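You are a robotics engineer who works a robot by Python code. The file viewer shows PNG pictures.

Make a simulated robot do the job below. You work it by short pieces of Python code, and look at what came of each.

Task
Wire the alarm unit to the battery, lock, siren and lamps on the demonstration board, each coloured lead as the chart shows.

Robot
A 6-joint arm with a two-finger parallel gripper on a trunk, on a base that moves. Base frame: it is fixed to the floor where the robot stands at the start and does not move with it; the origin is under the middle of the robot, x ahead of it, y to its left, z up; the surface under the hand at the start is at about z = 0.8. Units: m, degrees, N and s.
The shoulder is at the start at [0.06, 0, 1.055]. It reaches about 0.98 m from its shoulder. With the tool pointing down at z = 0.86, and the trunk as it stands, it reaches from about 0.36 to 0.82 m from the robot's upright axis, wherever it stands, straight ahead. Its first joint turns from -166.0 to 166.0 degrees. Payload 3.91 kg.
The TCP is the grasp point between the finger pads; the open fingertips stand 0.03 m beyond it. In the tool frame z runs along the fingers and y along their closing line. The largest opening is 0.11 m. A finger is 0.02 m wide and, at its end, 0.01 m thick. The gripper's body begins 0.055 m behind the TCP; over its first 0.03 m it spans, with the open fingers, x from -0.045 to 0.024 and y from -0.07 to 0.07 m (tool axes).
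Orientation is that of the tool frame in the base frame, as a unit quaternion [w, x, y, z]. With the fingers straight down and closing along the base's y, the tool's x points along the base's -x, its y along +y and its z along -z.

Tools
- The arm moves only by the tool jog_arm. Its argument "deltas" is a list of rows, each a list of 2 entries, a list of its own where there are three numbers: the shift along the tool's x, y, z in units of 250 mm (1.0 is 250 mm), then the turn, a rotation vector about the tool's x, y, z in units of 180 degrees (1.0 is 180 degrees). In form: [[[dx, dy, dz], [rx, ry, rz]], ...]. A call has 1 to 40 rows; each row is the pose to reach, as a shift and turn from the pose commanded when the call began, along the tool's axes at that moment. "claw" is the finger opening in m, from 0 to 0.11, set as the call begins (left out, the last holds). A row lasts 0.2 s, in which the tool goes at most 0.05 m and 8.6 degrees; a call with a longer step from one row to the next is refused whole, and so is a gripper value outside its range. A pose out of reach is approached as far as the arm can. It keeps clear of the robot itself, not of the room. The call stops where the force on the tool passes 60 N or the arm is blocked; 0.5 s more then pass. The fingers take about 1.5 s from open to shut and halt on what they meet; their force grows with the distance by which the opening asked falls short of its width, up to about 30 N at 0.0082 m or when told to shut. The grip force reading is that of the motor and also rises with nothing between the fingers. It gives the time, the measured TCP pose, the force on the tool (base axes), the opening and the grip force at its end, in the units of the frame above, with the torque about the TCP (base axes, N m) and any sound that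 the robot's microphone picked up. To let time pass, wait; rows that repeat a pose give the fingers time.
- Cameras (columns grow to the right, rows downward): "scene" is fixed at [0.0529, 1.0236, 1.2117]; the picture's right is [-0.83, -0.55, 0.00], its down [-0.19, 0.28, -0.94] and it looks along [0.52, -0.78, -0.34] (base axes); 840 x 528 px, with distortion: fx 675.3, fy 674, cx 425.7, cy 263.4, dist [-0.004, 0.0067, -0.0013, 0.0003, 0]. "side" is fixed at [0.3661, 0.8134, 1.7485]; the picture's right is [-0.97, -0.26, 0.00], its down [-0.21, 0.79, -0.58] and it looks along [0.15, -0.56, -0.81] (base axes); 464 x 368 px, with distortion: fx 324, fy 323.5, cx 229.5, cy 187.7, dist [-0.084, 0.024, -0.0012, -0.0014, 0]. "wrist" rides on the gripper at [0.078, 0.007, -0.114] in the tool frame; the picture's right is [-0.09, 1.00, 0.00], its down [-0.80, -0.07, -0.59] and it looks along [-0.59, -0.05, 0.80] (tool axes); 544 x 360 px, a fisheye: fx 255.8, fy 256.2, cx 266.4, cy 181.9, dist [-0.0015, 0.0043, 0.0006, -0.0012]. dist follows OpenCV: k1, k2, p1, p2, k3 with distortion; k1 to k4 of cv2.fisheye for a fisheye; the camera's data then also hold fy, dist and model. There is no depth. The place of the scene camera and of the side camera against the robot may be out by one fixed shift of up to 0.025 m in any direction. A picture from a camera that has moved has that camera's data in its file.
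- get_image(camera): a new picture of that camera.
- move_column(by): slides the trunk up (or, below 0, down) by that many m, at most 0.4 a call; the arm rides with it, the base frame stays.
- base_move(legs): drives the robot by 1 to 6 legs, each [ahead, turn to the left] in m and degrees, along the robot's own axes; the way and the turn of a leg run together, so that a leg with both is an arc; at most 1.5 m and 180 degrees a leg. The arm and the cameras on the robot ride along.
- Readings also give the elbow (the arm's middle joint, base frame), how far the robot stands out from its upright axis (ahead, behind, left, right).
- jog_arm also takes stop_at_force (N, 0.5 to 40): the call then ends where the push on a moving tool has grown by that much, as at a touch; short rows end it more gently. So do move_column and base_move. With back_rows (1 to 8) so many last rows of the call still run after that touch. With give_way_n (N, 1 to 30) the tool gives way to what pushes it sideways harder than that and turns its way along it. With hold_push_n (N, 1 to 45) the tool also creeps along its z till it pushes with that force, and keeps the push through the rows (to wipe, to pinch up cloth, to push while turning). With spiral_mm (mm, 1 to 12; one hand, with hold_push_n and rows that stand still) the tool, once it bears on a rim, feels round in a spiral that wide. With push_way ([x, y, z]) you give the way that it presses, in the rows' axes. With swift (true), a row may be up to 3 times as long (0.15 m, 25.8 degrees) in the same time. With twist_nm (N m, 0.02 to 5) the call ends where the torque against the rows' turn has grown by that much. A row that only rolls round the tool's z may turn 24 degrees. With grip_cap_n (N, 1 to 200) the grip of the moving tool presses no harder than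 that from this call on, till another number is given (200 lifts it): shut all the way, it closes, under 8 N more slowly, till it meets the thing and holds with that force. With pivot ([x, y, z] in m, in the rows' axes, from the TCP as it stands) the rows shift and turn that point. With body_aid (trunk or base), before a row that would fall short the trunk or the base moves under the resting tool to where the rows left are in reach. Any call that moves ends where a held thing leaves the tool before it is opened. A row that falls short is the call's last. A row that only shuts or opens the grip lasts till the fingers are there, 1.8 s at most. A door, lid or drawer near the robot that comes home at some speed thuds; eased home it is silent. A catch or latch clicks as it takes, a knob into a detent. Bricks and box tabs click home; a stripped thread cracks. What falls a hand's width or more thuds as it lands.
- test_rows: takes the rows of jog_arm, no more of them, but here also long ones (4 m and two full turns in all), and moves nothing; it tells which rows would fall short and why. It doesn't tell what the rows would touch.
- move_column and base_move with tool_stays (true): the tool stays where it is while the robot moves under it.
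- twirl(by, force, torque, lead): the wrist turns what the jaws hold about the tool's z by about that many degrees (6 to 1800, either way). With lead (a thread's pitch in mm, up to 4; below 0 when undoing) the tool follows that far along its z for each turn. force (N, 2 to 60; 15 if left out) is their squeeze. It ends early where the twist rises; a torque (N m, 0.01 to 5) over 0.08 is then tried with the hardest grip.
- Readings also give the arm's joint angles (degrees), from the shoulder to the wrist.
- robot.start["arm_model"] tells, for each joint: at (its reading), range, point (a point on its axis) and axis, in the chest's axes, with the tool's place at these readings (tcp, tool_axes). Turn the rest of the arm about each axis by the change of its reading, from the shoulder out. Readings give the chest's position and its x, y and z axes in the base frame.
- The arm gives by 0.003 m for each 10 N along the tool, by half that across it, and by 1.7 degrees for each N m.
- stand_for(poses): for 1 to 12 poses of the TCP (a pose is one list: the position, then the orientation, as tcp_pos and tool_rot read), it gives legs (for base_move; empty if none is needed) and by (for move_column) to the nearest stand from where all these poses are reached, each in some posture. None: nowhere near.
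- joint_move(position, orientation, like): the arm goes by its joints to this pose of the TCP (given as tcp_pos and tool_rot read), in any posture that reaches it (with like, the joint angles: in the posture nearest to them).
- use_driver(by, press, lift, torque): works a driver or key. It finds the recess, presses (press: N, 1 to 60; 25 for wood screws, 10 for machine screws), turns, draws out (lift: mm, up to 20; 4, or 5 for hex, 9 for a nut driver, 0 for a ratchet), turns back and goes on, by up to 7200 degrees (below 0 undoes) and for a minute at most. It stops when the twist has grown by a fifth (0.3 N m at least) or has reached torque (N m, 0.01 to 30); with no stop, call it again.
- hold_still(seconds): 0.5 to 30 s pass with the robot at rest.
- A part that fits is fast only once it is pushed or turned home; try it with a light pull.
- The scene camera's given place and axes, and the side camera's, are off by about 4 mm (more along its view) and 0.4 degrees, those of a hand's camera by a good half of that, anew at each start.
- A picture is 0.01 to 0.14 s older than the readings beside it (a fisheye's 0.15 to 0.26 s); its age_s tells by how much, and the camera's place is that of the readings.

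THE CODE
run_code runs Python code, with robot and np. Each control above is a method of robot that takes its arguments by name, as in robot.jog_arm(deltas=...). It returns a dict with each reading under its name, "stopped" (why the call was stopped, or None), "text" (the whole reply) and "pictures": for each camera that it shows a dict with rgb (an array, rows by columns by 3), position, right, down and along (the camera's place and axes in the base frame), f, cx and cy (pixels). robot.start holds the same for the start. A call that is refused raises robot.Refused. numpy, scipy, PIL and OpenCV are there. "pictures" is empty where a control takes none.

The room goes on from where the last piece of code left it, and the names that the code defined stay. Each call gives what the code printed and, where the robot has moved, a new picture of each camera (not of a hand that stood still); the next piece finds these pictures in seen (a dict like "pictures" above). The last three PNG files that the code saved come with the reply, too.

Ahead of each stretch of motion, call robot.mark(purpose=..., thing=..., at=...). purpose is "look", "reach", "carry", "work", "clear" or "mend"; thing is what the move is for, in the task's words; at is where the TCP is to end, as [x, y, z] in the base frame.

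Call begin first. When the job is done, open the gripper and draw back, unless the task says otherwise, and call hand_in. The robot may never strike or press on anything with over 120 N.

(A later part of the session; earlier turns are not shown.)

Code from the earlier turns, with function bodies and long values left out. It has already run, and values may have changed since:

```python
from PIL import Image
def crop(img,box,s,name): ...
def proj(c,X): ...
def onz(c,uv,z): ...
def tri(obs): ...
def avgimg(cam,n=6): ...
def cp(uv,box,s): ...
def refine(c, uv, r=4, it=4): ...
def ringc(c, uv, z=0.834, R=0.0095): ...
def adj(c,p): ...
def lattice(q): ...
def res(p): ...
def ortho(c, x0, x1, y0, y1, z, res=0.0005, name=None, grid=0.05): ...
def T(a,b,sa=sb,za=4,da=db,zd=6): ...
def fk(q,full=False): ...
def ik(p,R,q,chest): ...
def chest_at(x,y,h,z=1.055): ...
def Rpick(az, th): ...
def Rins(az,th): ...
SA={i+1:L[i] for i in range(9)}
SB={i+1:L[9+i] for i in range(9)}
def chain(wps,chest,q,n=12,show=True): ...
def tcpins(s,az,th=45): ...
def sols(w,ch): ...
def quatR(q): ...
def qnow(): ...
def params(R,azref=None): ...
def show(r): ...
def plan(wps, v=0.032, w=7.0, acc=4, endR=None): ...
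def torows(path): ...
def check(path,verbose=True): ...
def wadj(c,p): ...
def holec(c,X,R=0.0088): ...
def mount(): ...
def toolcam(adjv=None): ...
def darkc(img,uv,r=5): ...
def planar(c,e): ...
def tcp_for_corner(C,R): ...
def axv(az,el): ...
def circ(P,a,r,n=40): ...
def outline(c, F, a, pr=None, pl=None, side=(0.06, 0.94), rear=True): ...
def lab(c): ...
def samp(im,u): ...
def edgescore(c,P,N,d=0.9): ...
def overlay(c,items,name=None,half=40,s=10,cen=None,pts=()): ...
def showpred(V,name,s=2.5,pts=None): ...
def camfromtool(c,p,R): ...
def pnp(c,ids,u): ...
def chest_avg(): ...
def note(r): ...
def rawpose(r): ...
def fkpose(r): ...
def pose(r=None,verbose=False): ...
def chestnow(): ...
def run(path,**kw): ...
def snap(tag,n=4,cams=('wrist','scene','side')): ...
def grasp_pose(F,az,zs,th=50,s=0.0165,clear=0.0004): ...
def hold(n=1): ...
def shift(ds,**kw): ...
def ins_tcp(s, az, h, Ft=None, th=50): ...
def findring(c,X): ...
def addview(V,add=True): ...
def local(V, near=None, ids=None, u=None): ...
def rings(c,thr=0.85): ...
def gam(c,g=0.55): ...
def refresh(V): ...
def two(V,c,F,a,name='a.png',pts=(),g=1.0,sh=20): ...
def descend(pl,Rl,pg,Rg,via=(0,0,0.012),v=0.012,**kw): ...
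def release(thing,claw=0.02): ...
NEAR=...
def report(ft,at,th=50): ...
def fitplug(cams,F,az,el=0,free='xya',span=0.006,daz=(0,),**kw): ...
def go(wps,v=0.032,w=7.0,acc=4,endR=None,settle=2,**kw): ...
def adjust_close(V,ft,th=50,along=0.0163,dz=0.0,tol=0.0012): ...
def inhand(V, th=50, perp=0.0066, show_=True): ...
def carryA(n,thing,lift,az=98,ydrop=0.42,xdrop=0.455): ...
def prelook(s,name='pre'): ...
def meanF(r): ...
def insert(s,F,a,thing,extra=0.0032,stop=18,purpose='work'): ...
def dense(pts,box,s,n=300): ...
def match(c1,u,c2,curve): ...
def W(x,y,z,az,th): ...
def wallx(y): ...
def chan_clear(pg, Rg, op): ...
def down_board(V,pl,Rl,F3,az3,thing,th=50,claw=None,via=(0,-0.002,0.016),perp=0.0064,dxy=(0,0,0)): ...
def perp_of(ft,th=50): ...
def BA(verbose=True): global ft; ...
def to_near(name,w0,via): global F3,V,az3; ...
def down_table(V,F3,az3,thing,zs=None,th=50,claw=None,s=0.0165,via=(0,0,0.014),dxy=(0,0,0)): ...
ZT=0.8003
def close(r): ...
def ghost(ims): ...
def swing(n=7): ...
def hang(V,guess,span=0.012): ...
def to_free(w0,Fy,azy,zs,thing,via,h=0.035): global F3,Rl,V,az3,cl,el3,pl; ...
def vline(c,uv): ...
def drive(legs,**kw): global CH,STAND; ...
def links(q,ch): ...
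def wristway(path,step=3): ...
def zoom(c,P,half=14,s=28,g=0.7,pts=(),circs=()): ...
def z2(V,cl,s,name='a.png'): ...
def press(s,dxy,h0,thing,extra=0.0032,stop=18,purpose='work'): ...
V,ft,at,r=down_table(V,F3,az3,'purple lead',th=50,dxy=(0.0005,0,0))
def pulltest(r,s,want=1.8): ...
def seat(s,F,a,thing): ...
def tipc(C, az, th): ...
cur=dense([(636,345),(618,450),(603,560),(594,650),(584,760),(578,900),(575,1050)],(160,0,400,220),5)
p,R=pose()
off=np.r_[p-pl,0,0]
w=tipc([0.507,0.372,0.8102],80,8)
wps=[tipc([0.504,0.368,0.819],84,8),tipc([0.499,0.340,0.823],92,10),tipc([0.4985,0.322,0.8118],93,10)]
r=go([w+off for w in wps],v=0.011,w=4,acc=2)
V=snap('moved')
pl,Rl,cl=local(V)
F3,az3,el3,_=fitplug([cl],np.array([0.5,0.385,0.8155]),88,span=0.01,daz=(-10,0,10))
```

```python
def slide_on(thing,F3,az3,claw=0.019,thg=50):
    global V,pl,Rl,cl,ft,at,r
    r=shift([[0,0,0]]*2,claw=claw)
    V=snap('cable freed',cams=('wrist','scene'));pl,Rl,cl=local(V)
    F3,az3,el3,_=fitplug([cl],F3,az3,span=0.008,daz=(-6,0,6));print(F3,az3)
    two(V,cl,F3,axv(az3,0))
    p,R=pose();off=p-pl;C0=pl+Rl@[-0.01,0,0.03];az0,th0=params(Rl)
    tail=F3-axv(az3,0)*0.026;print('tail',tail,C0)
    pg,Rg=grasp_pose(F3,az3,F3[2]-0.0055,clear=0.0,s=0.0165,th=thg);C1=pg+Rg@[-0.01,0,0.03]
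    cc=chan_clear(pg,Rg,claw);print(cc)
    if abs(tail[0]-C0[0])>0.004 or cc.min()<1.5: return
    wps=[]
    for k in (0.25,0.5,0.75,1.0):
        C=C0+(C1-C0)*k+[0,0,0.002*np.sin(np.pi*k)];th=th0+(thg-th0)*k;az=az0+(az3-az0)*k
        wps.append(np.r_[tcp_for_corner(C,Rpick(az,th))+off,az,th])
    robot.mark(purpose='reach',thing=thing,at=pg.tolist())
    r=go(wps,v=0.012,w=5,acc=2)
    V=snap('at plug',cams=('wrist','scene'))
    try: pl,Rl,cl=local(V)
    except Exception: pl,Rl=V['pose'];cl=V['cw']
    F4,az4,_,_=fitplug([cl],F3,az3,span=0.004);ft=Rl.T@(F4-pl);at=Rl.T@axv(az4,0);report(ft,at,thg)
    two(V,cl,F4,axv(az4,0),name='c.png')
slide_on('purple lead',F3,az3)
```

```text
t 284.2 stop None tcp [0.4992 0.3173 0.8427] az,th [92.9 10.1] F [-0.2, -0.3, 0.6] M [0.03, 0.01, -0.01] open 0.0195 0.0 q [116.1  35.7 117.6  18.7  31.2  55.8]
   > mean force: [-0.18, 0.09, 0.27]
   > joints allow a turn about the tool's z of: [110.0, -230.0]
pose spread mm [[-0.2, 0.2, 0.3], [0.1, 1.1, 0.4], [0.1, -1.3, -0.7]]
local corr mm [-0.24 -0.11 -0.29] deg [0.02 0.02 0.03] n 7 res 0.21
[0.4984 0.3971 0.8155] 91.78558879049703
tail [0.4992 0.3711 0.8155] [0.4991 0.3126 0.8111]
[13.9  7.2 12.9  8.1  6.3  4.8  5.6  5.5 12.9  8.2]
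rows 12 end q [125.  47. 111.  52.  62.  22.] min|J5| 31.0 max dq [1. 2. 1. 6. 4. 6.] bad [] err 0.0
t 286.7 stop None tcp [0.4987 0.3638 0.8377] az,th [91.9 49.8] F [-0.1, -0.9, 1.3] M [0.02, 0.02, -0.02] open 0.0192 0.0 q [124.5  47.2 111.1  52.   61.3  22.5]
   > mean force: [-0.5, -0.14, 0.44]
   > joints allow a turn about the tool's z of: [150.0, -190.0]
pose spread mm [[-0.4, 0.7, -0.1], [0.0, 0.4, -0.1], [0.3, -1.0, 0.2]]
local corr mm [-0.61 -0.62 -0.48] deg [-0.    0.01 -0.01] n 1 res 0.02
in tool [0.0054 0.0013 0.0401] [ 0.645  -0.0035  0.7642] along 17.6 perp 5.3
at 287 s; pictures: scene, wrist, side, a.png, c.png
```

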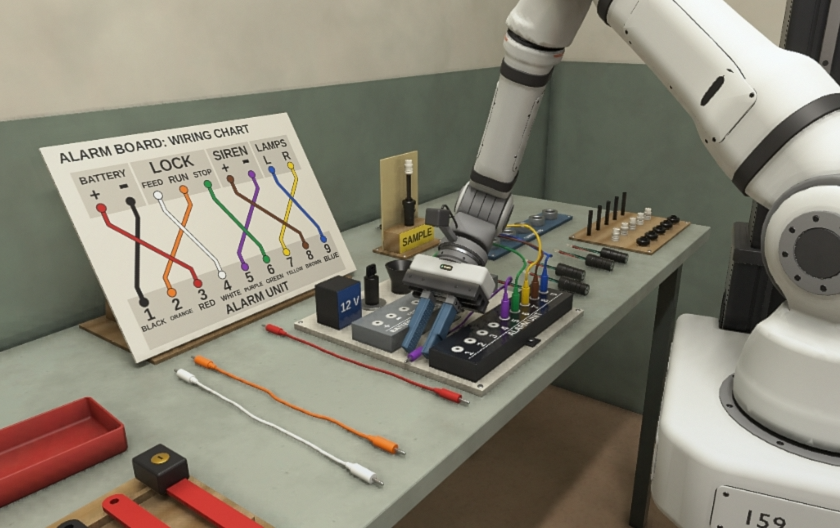

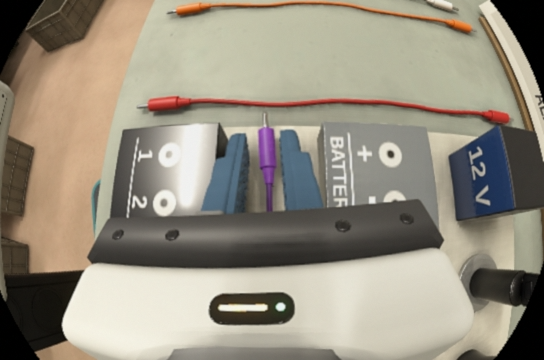

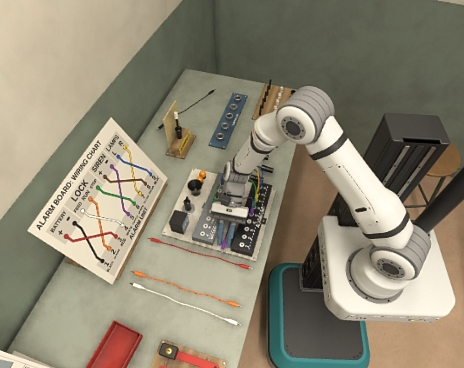

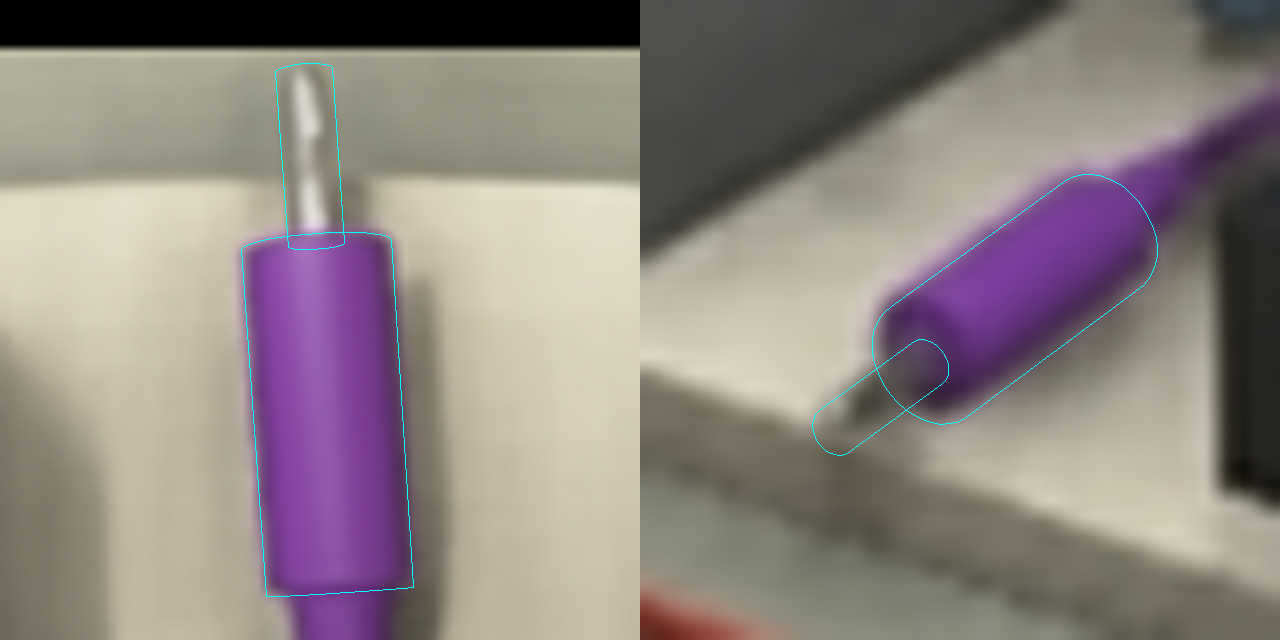

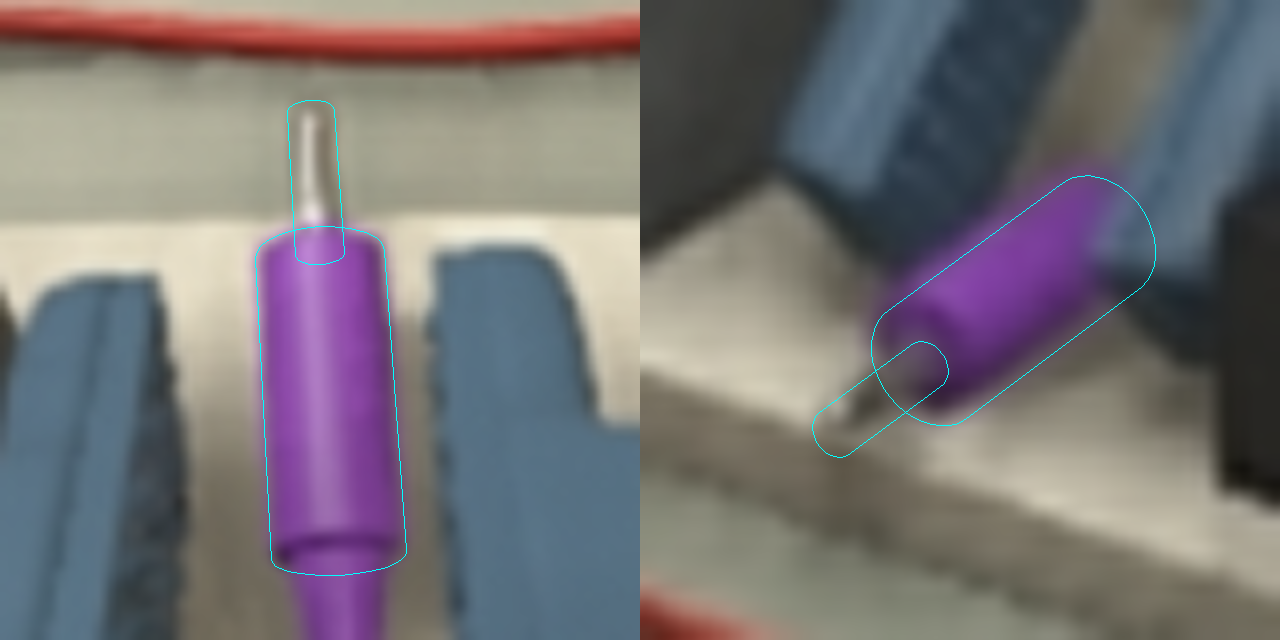

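```python
Vg=close(r);Ft,At,tc=inhand(Vg,perp=0.0057);overlay(tc,[(Ft,At)],'c.png')
p,R=pose()
for azb in (4,8,12):
    pre=ins_tcp(SB[7],azb,0.009)
    wps=[np.r_[p+[0,-0.004,0.04],91,48],[0.535,0.335,0.95,72,10],[0.595,0.28,0.978,42,-25],[0.615,0.218,0.965,azb+8,-38],pre+[0.022,0.003,0.02,0,0],pre]
    path=plan(wps);print(azb,pre,check(path),[np.round(q) for q in sols(ins_tcp(SB[7],azb,-0.016),chestnow())])
```

```text
t 287.5 stop None tcp [0.4988 0.3637 0.8378] az,th [91.8 49.9] F [1.2, 0.2, 0.5] M [0.05, 0.0, -0.02] open 0.0098 30.0 q [124.5  47.2 111.1  52.   61.4  22.5]
   > mean force: [0.41, -0.1, 0.81]
   > joints allow a turn about the tool's z of: [150.0, -190.0]
pose spread mm [[-0.2, 0.6, -0.2], [-0.2, 0.6, 0.1], [0.4, -1.2, 0.1]]
in tool [ 0.0058 -0.0004  0.04  ] [0.6428 0.     0.766 ] along 17.8 perp 5.7
rows 26 end q [117.  59.  65. -13.  94. 163.] min|J5| 42.0 max dq [ 2.  5.  5.  9.  6. 12.] bad [] err 0.0
4 [  0.5849   0.1989   0.8934   4.     -40.    ] True [array([117.,  62.,  64., -13.,  92., 164.])]
rows 25 end q [117.  59.  66. -15.  93. 161.] min|J5| 42.0 max dq [ 2.  5.  6.  9.  6. 12.] bad [] err 0.0
8 [  0.5848   0.2004   0.8934   8.     -40.    ] True [array([117.,  61.,  66., -15.,  91., 161.])]
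rows 25 end q [116.  58.  67. -17.  91. 159.] min|J5| 42.0 max dq [ 2.  5.  6.  8.  6. 12.] bad [] err 0.0
12 [  0.5845   0.2019   0.8934  12.     -40.    ] True [array([116.,  60.,  67., -17.,  89., 159.])]
at 288 s; pictures: scene, wrist, side, c.png
```

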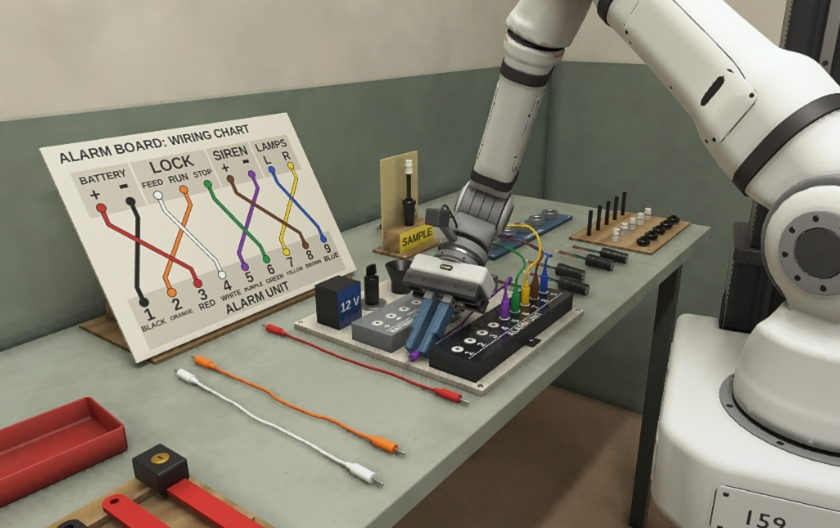

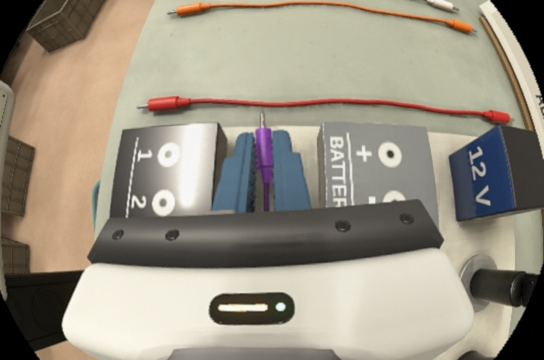

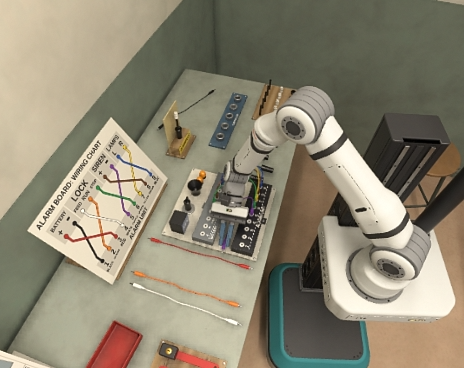

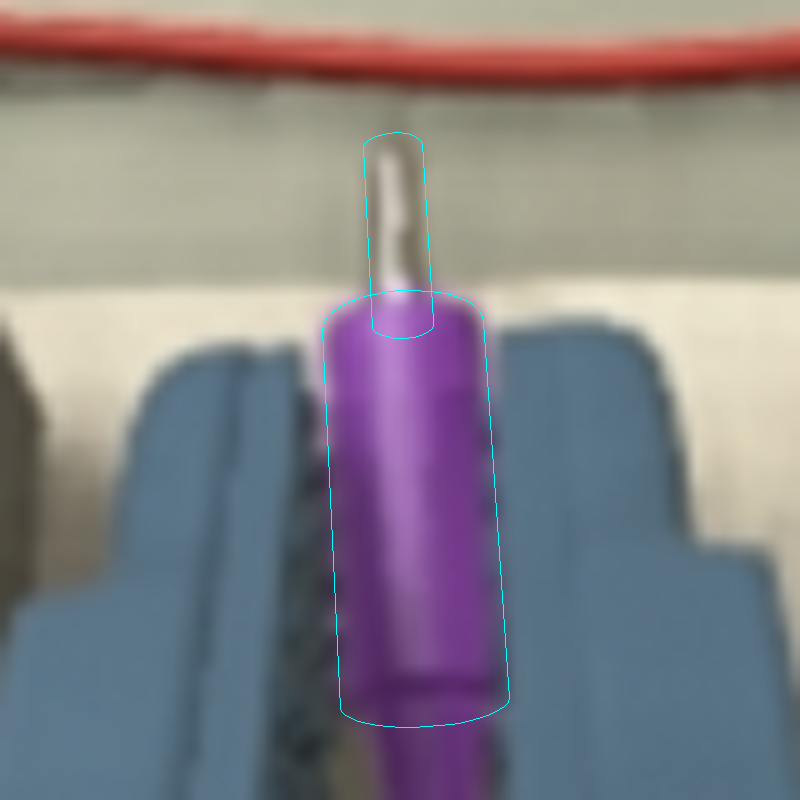

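```python
azb=6;pre=ins_tcp(SB[7],azb,0.009)
wps=[np.r_[p+[0,-0.004,0.04],91,48],[0.535,0.335,0.95,72,10],[0.595,0.28,0.978,42,-25],[0.615,0.218,0.965,azb+8,-38],pre+[0.022,0.003,0.02,0,0],pre]
robot.mark(purpose='carry',thing='purple lead',at=pre[:3].tolist())
r=go(wps,v=0.028)
V,F,a=prelook(SB[7])
Image.fromarray(V['wrist']['rgb']).resize((1088,720),Image.BICUBIC).save('c.png')
```

```text
rows 28 end q [117.  59.  65. -14.  93. 162.] min|J5| 42.0 max dq [ 2.  5.  6.  9.  6. 12.] bad [] err 0.0
t 293.2 stop None tcp [0.5839 0.1989 0.8937] az,th [  6.1 -40. ] F [-0.2, 0.5, -0.1] M [-0.03, 0.0, 0.01] open 0.0098 30.0 q [117.   59.   65.5 -13.9  93.3 162.1]
   > mean force: [0.36, 0.16, 0.03]
   > joints allow a turn about the tool's z of: [10.0, -330.0]
pose spread mm [[-0.6, 0.3, -0.6], [0.5, 1.6, 0.2], [0.1, -1.9, 0.4]]
local corr mm [-0.25  0.27 -0.07] deg [-0.    0.01  0.09] n 4 res 0.12
socket-tip mm [ 1.2  0.6 -9.2] [ 0.0004 -0.0002 -1.    ]
at 293 s; pictures: scene, wrist, side, a.png, b.png, c.png
```

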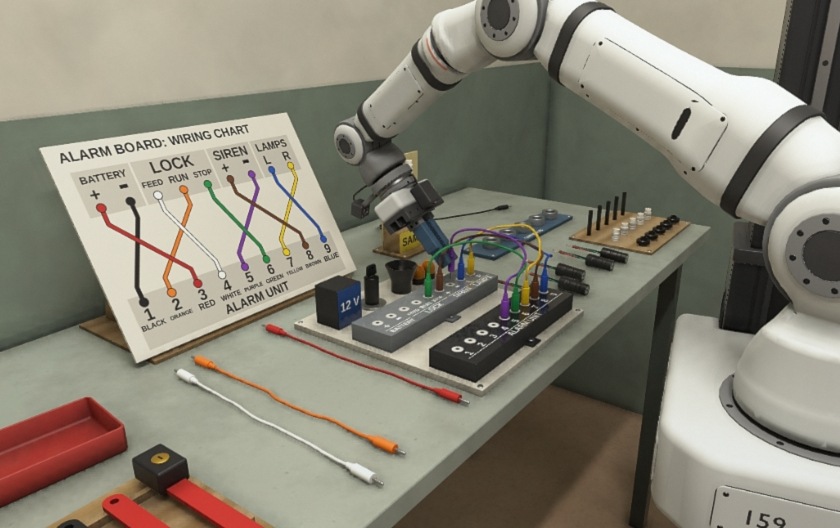

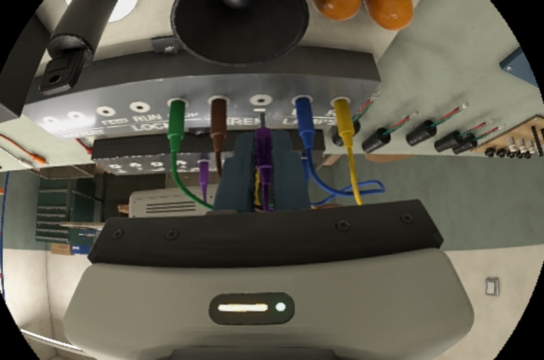

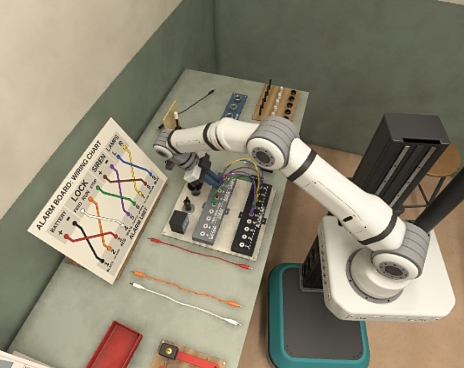

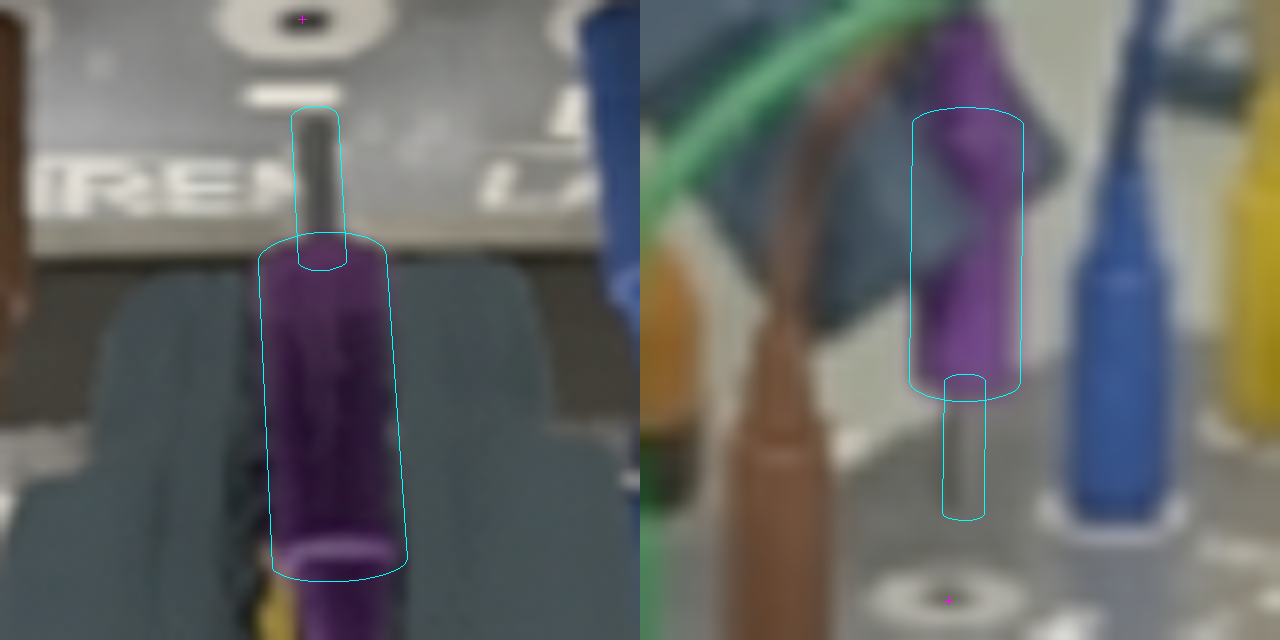

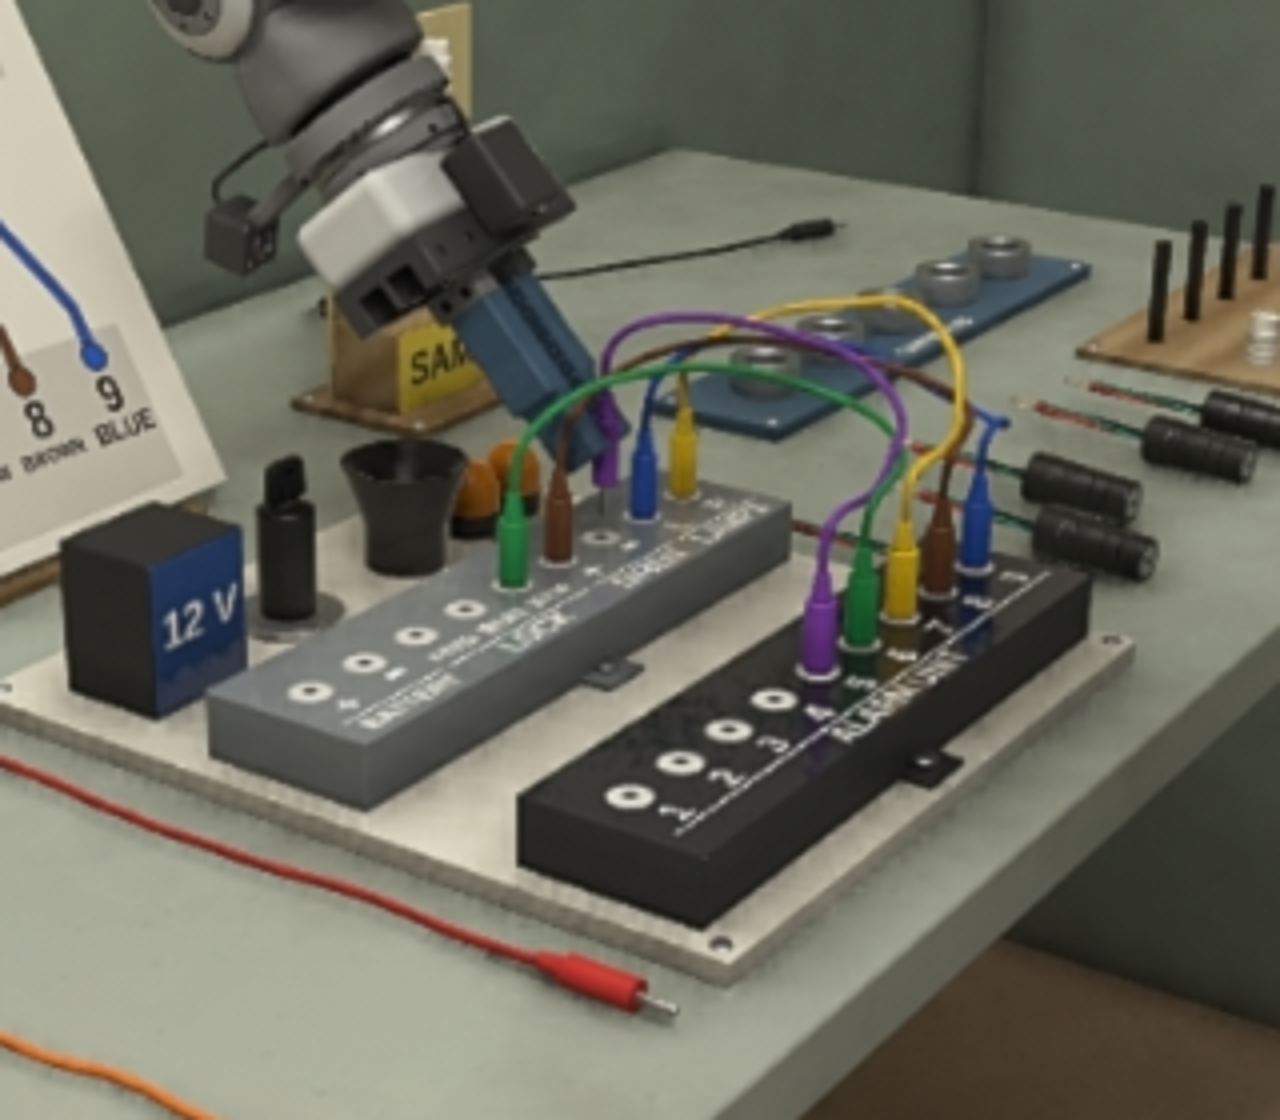

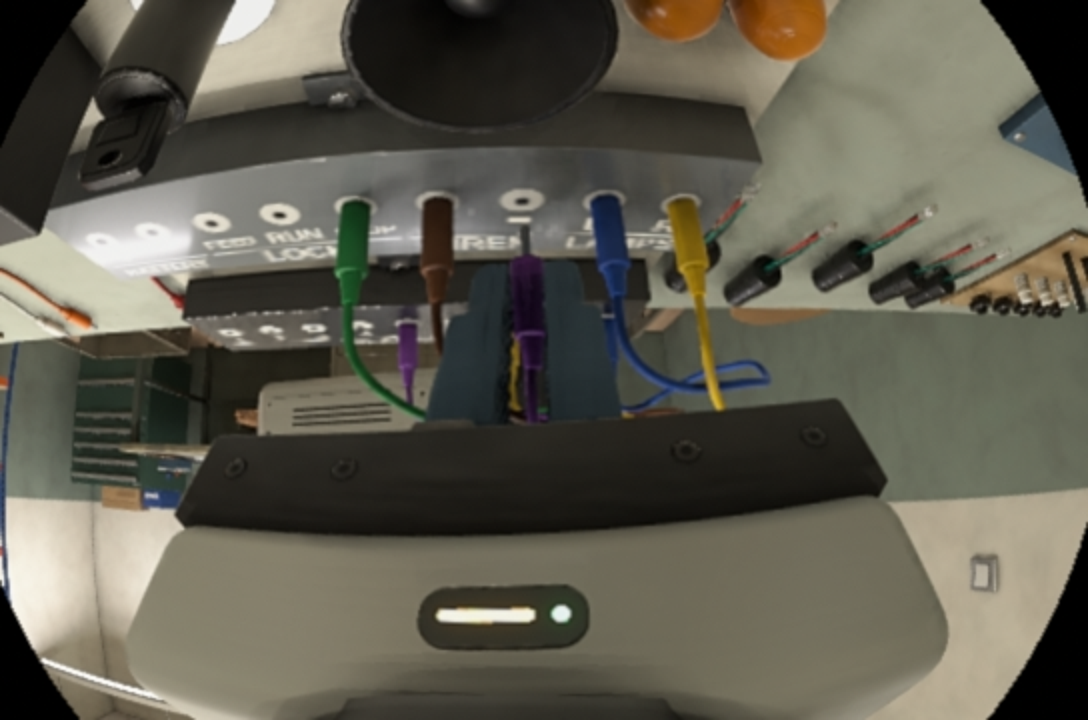

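```python
seat(SB[7],F,a,'purple lead')
```

```text
t 295.6 stop None tcp [0.5859 0.1991 0.8702] az,th [  5.8 -40.2] F [-0.4, -0.9, 7.8] M [-0.01, 0.16, 0.01] open 0.0098 29.5 q [117.   61.5  64.5 -13.7  92.1 162.7]
   > mean force: [-0.15, -0.11, 8.08]
   > joints allow a turn about the tool's z of: [10.0, -330.0]
   > heard: snap
pose spread mm [[0.0, 0.8, -0.1], [0.2, 1.5, -0.3], [-0.2, -2.3, 0.4]]
local corr mm [-0.31 -0.04  0.67] deg [0.02 0.01 0.01] n 1 res 0.03
face-socket mm [ 0.6 -0.5  0. ]
t 296.7 stop None tcp [0.5853 0.1995 0.8703] az,th [  5.7 -39.8] F [0.6, 1.3, -2.2] M [0.0, -0.01, -0.03] open 0.0098 29.9 q [117.1  61.1  65.1 -13.6  91.6 162.7]
   > mean force: [-0.25, 0.33, -1.83]
   > joints allow a turn about the tool's z of: [10.0, -330.0]
pose spread mm [[0.3, 0.3, -0.0], [-0.3, 0.8, 0.3], [0.0, -1.1, -0.2]]
local corr mm [-0.36 -0.34  0.37] deg [0.01 0.01 0.01] n 1 res 0.02
face-socket mm [ 0.2 -0.3 -0.3]
at 297 s; pictures: scene, wrist, side, a.png
```

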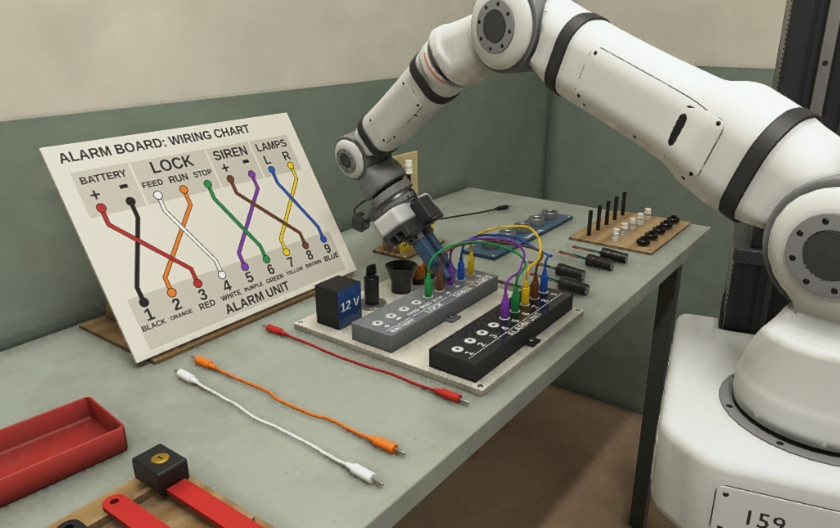

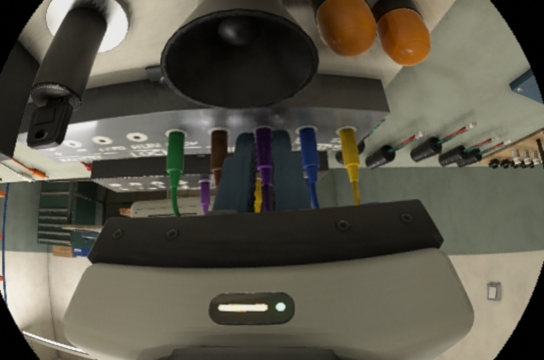

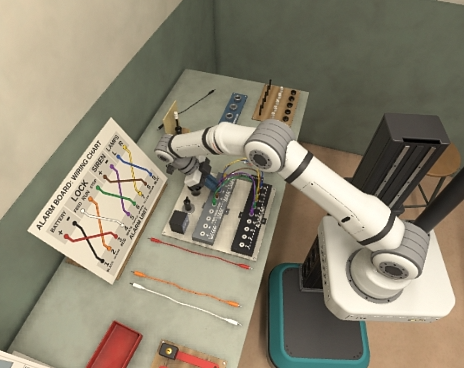

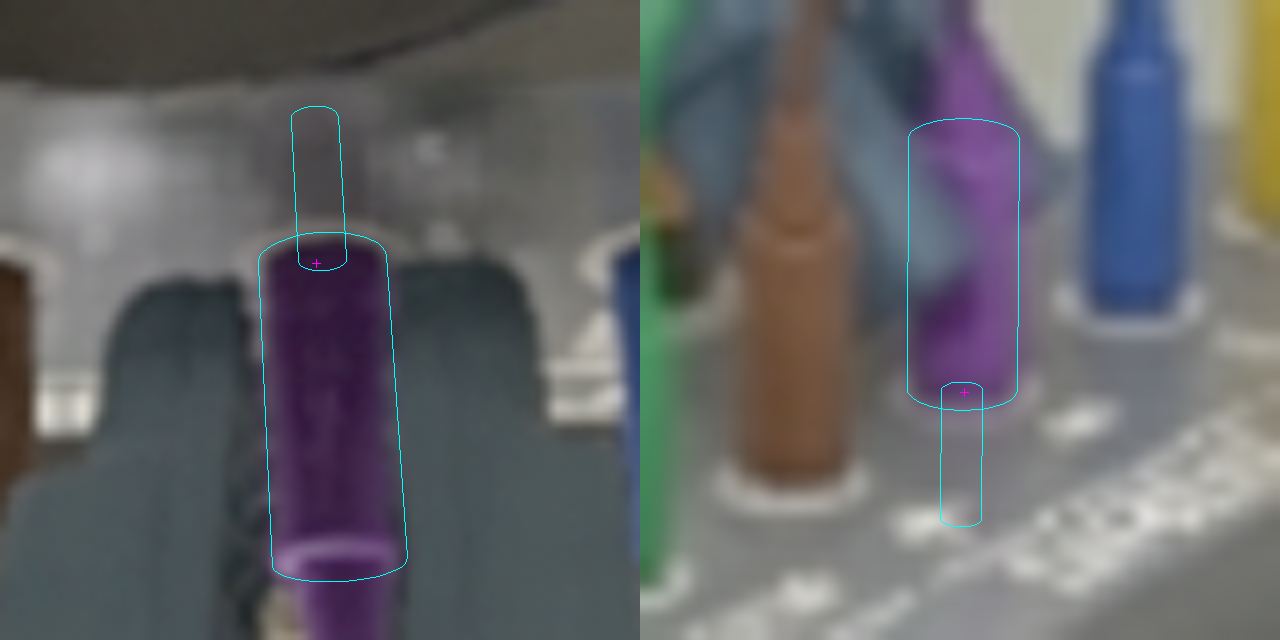

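```python
w0=release('purple lead',claw=0.017)
Fn,azn=NEAR['white'];pg,Rg=grasp_pose(Fn,azn,ZT)
via=[[0.612,0.30,0.965,45,-22],[0.545,0.46,0.965,118,10],[0.465,0.59,0.91,166,42]]
print(check(plan([w0]+via+[np.r_[pg+[0.010,0,0.035],azn,50]])))
to_near('white',w0,via)
```

```text
t 297.4 stop None tcp [0.5855 0.1993 0.8704] az,th [  5.7 -39.8] F [-0.3, 0.1, 0.5] M [0.01, 0.0, -0.03] open 0.0167 0.0 q [117.1  61.1  65.  -13.6  91.6 162.7]
   > joints allow a turn about the tool's z of: [10.0, -330.0]
rows 34 end q [83. 51. 95. 19. 82. 14.] min|J5| 47.0 max dq [2. 5. 5. 4. 4. 8.] bad [] err 0.0
True
rows 36 end q [83. 51. 95. 19. 82. 14.] min|J5| 47.0 max dq [2. 5. 5. 4. 4. 8.] bad [] err 0.0
t 304.7 stop None tcp [0.4394 0.6018 0.8611] az,th [174.5  50.1] F [0.7, 0.8, 0.3] M [0.03, 0.0, -0.05] open 0.0167 0.1 q [82.3 51.1 94.6 18.6 82.1 13.7]
   > mean force: [-0.27, -0.12, -0.02]
   > joints allow a turn about the tool's z of: [150.0, -180.0]
pose spread mm [[-0.4, -0.2, 0.7], [0.6, 1.3, 0.4], [-0.1, -1.1, -1.1]]
[0.3984 0.6036 0.8053] 174.66890410386702
at 305 s; pictures: scene, wrist, side, a.png, b.png
```

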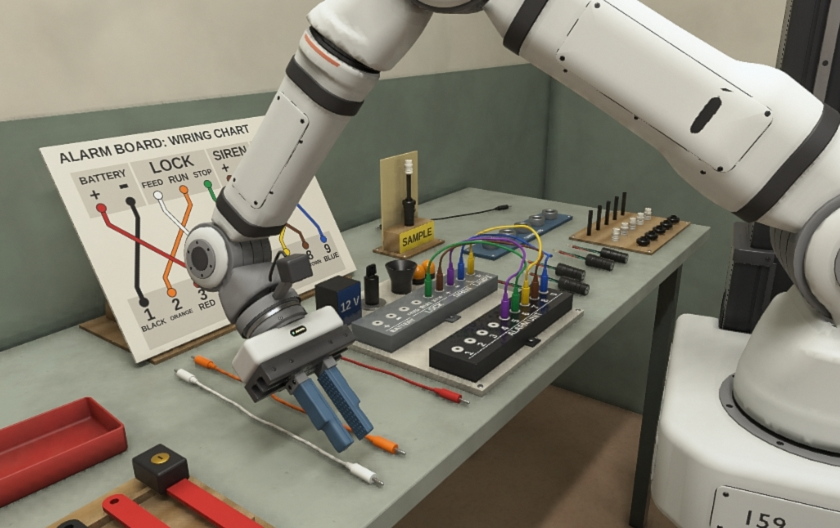

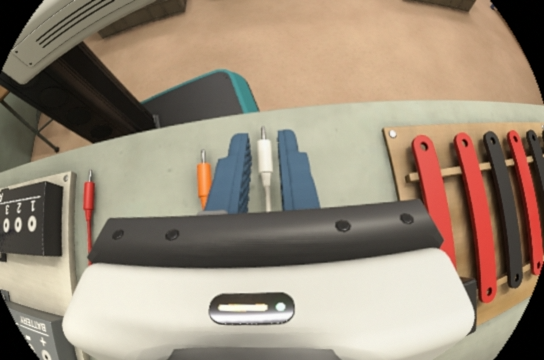

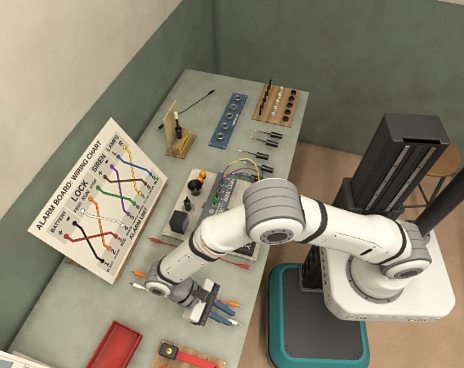

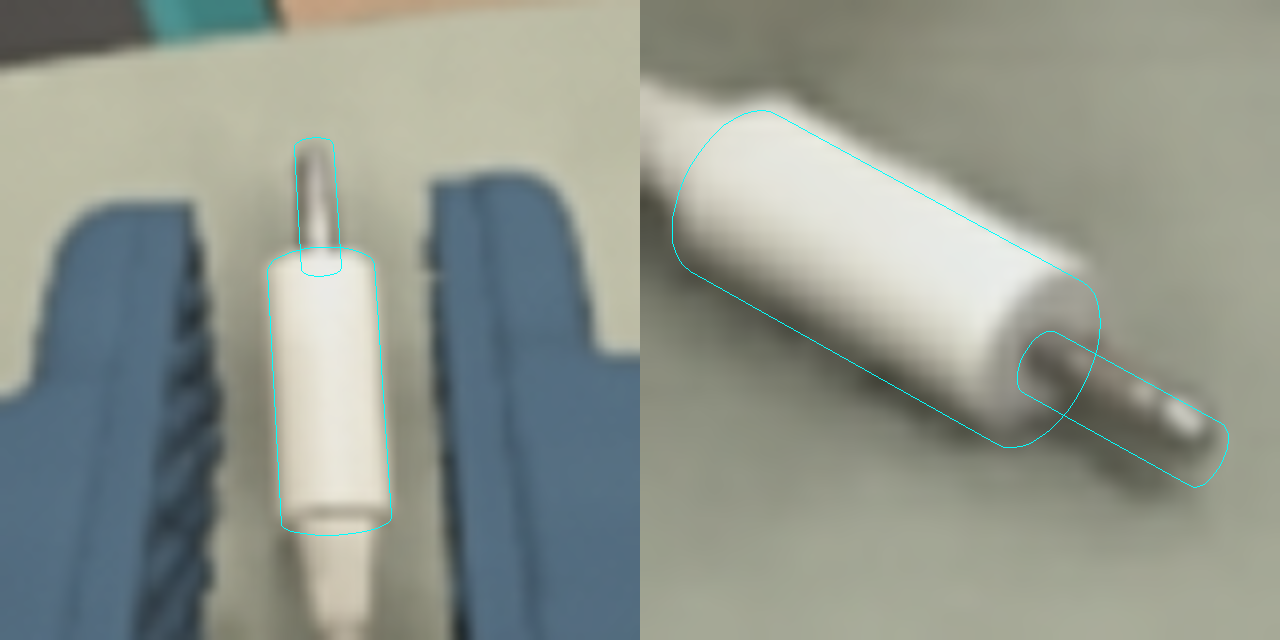

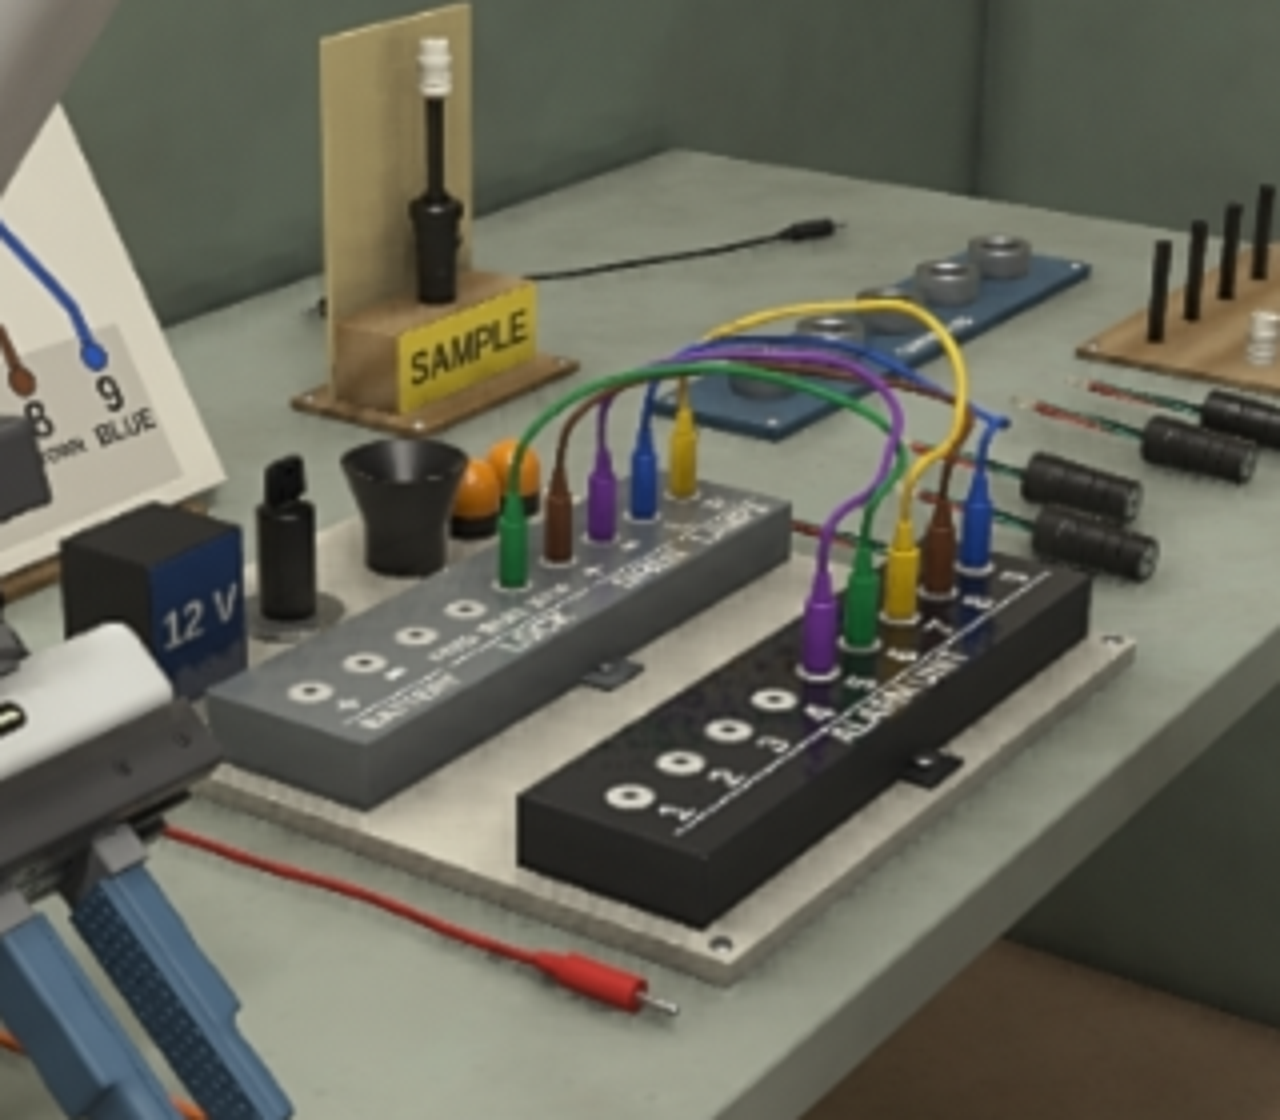

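```python
V,ft,at,r=down_table(V,F3,az3,'white lead',th=50,dxy=(0.0005,0,0))
assert abs(ft[1])<0.002 and perp_of(ft)>0.0045
Vg=close(r);Ft,At,tc=inhand(Vg,perp=0.0057);overlay(tc,[(Ft,At)],'b.png')
```

```text
t 306.2 stop None tcp [0.4321 0.6012 0.8278] az,th [174.4  50.1] F [0.3, -0.6, -0.3] M [-0.04, -0.02, 0.01] open 0.0167 0.0 q [82.2 54.2 95.3 18.9 78.6 12.6]
   > mean force: [0.15, 0.02, -0.17]
   > joints allow a turn about the tool's z of: [160.0, -180.0]
pose spread mm [[-0.4, 0.4, -0.8], [-0.2, 0.3, 0.3], [0.6, -0.7, 0.5]]
in tool [0.0046 0.0003 0.0407] [ 0.6409 -0.0015  0.7676] along 17.6 perp 4.3
target [0.4318 0.6005 0.8272] got [0.4321 0.6012 0.8278]
Traceback (most recent call last):
  File "code127", line 3, in <module>
    assert abs(ft[1])<0.002 and perp_of(ft)>0.0045
           ^^^^^^^^^^^^^^^^^^^^^^^^^^^^^^^^^^^^^^^
AssertionError
at 306 s; pictures: scene, wrist, side, c.png
```

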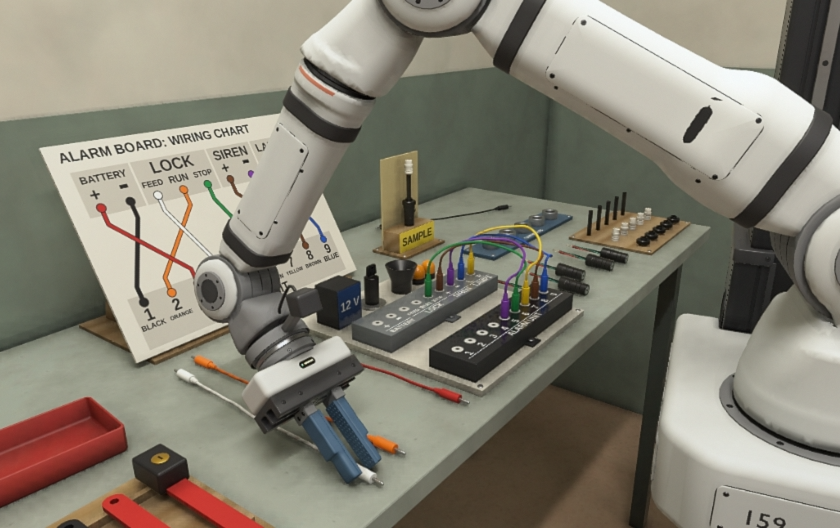

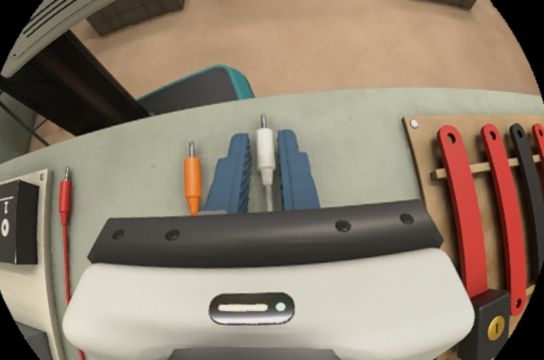

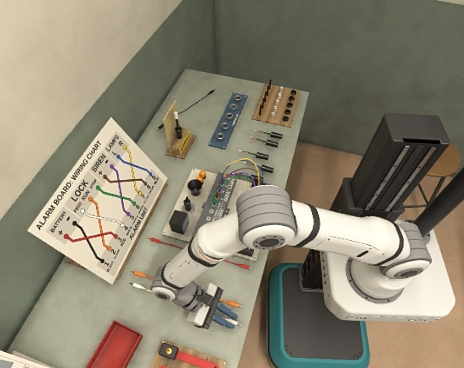

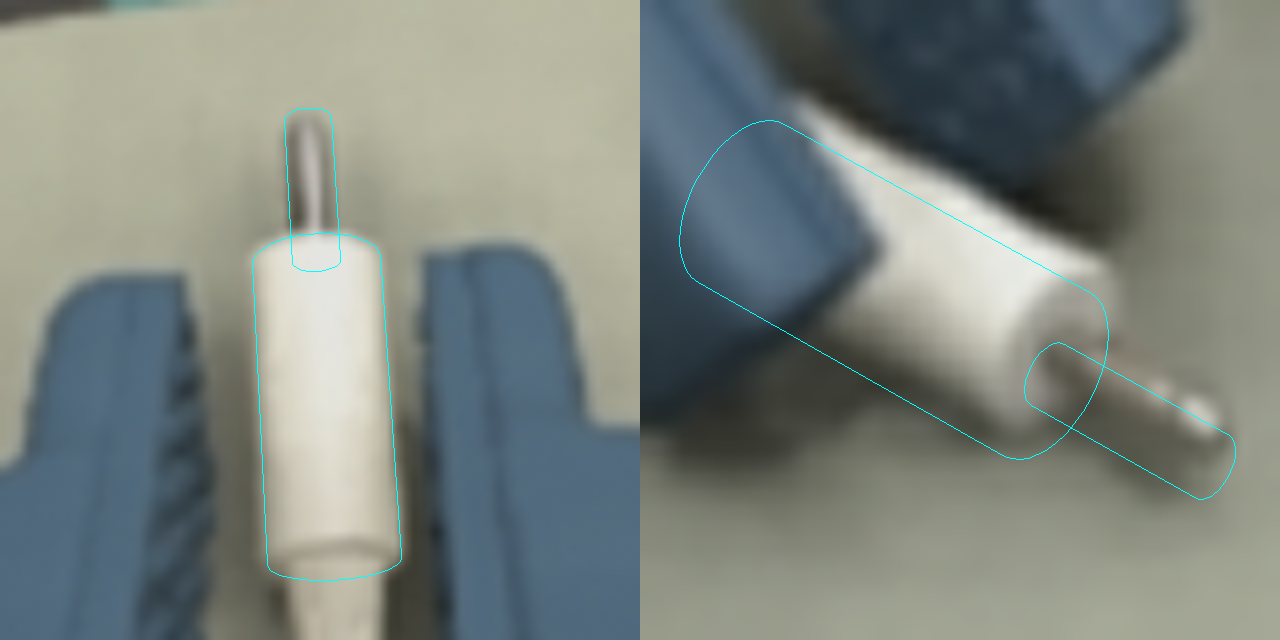

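```python
r=shift([[0,0,-0.001]]*3,claw=0.0);assert 0.0085<r['opening']<0.011
Vg=snap('grip',cams=('wrist','scene'));Ft,At,tc=inhand(Vg,perp=0.0055);overlay(tc,[(Ft,At)],'c.png')
p,R=pose()
robot.mark(purpose='carry',thing='white lead',at=ins_tcp(SA[4],98,0.009)[:3].tolist())
r=go([np.r_[p+[0.008,0,0.04],174,48],[0.575,0.597,1.01,160,26],[0.605,0.597,1.125,142,7],[0.53,0.57,1.145,122,-8],[0.485,0.552,1.115,112,-14]],v=0.026,acc=5)
r=robot.hold_still(seconds=1.5);note(r)
fr=swing()
V=snap('white hover')
```

```text
t 306.9 stop None tcp [0.4319 0.6017 0.8272] az,th [174.4  50.2] F [0.7, 1.1, 4.5] M [0.08, 0.09, -0.01] open 0.0094 29.6 q [82.2 54.3 95.1 19.  78.7 12.5]
   > mean force: [0.5, 2.05, 3.89]
   > joints allow a turn about the tool's z of: [160.0, -180.0]
pose spread mm [[0.0, 0.4, -0.7], [0.8, 0.4, 0.7], [-0.9, -0.8, 0.0]]
in tool [ 0.0019 -0.0004  0.0357] [0.6428 0.     0.766 ] along 12.0 perp 5.5
rows 28 end q [ 76.  10. 106. -15.  66. 100.] min|J5| 66.0 max dq [1. 4. 6. 4. 3. 8.] bad [] err 0.0
t 312.6 stop None tcp [0.4853 0.5515 1.1148] az,th [112.4 -14. ] F [0.0, -0.6, -0.1] M [-0.03, 0.0, 0.03] open 0.0094 30.1 q [ 75.8  10.3 105.8 -15.4  65.3  99.8]
   > mean force: [-0.19, -0.12, -0.18]
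   > joints allow a turn about the tool's z of: [70.0, -270.0]
pose spread mm [[-1.1, 0.2, 1.1], [-0.1, 1.2, -0.5], [1.1, -1.4, -0.6]]
at 314 s; pictures: scene, wrist, side, c.png, a.png, b.png
```

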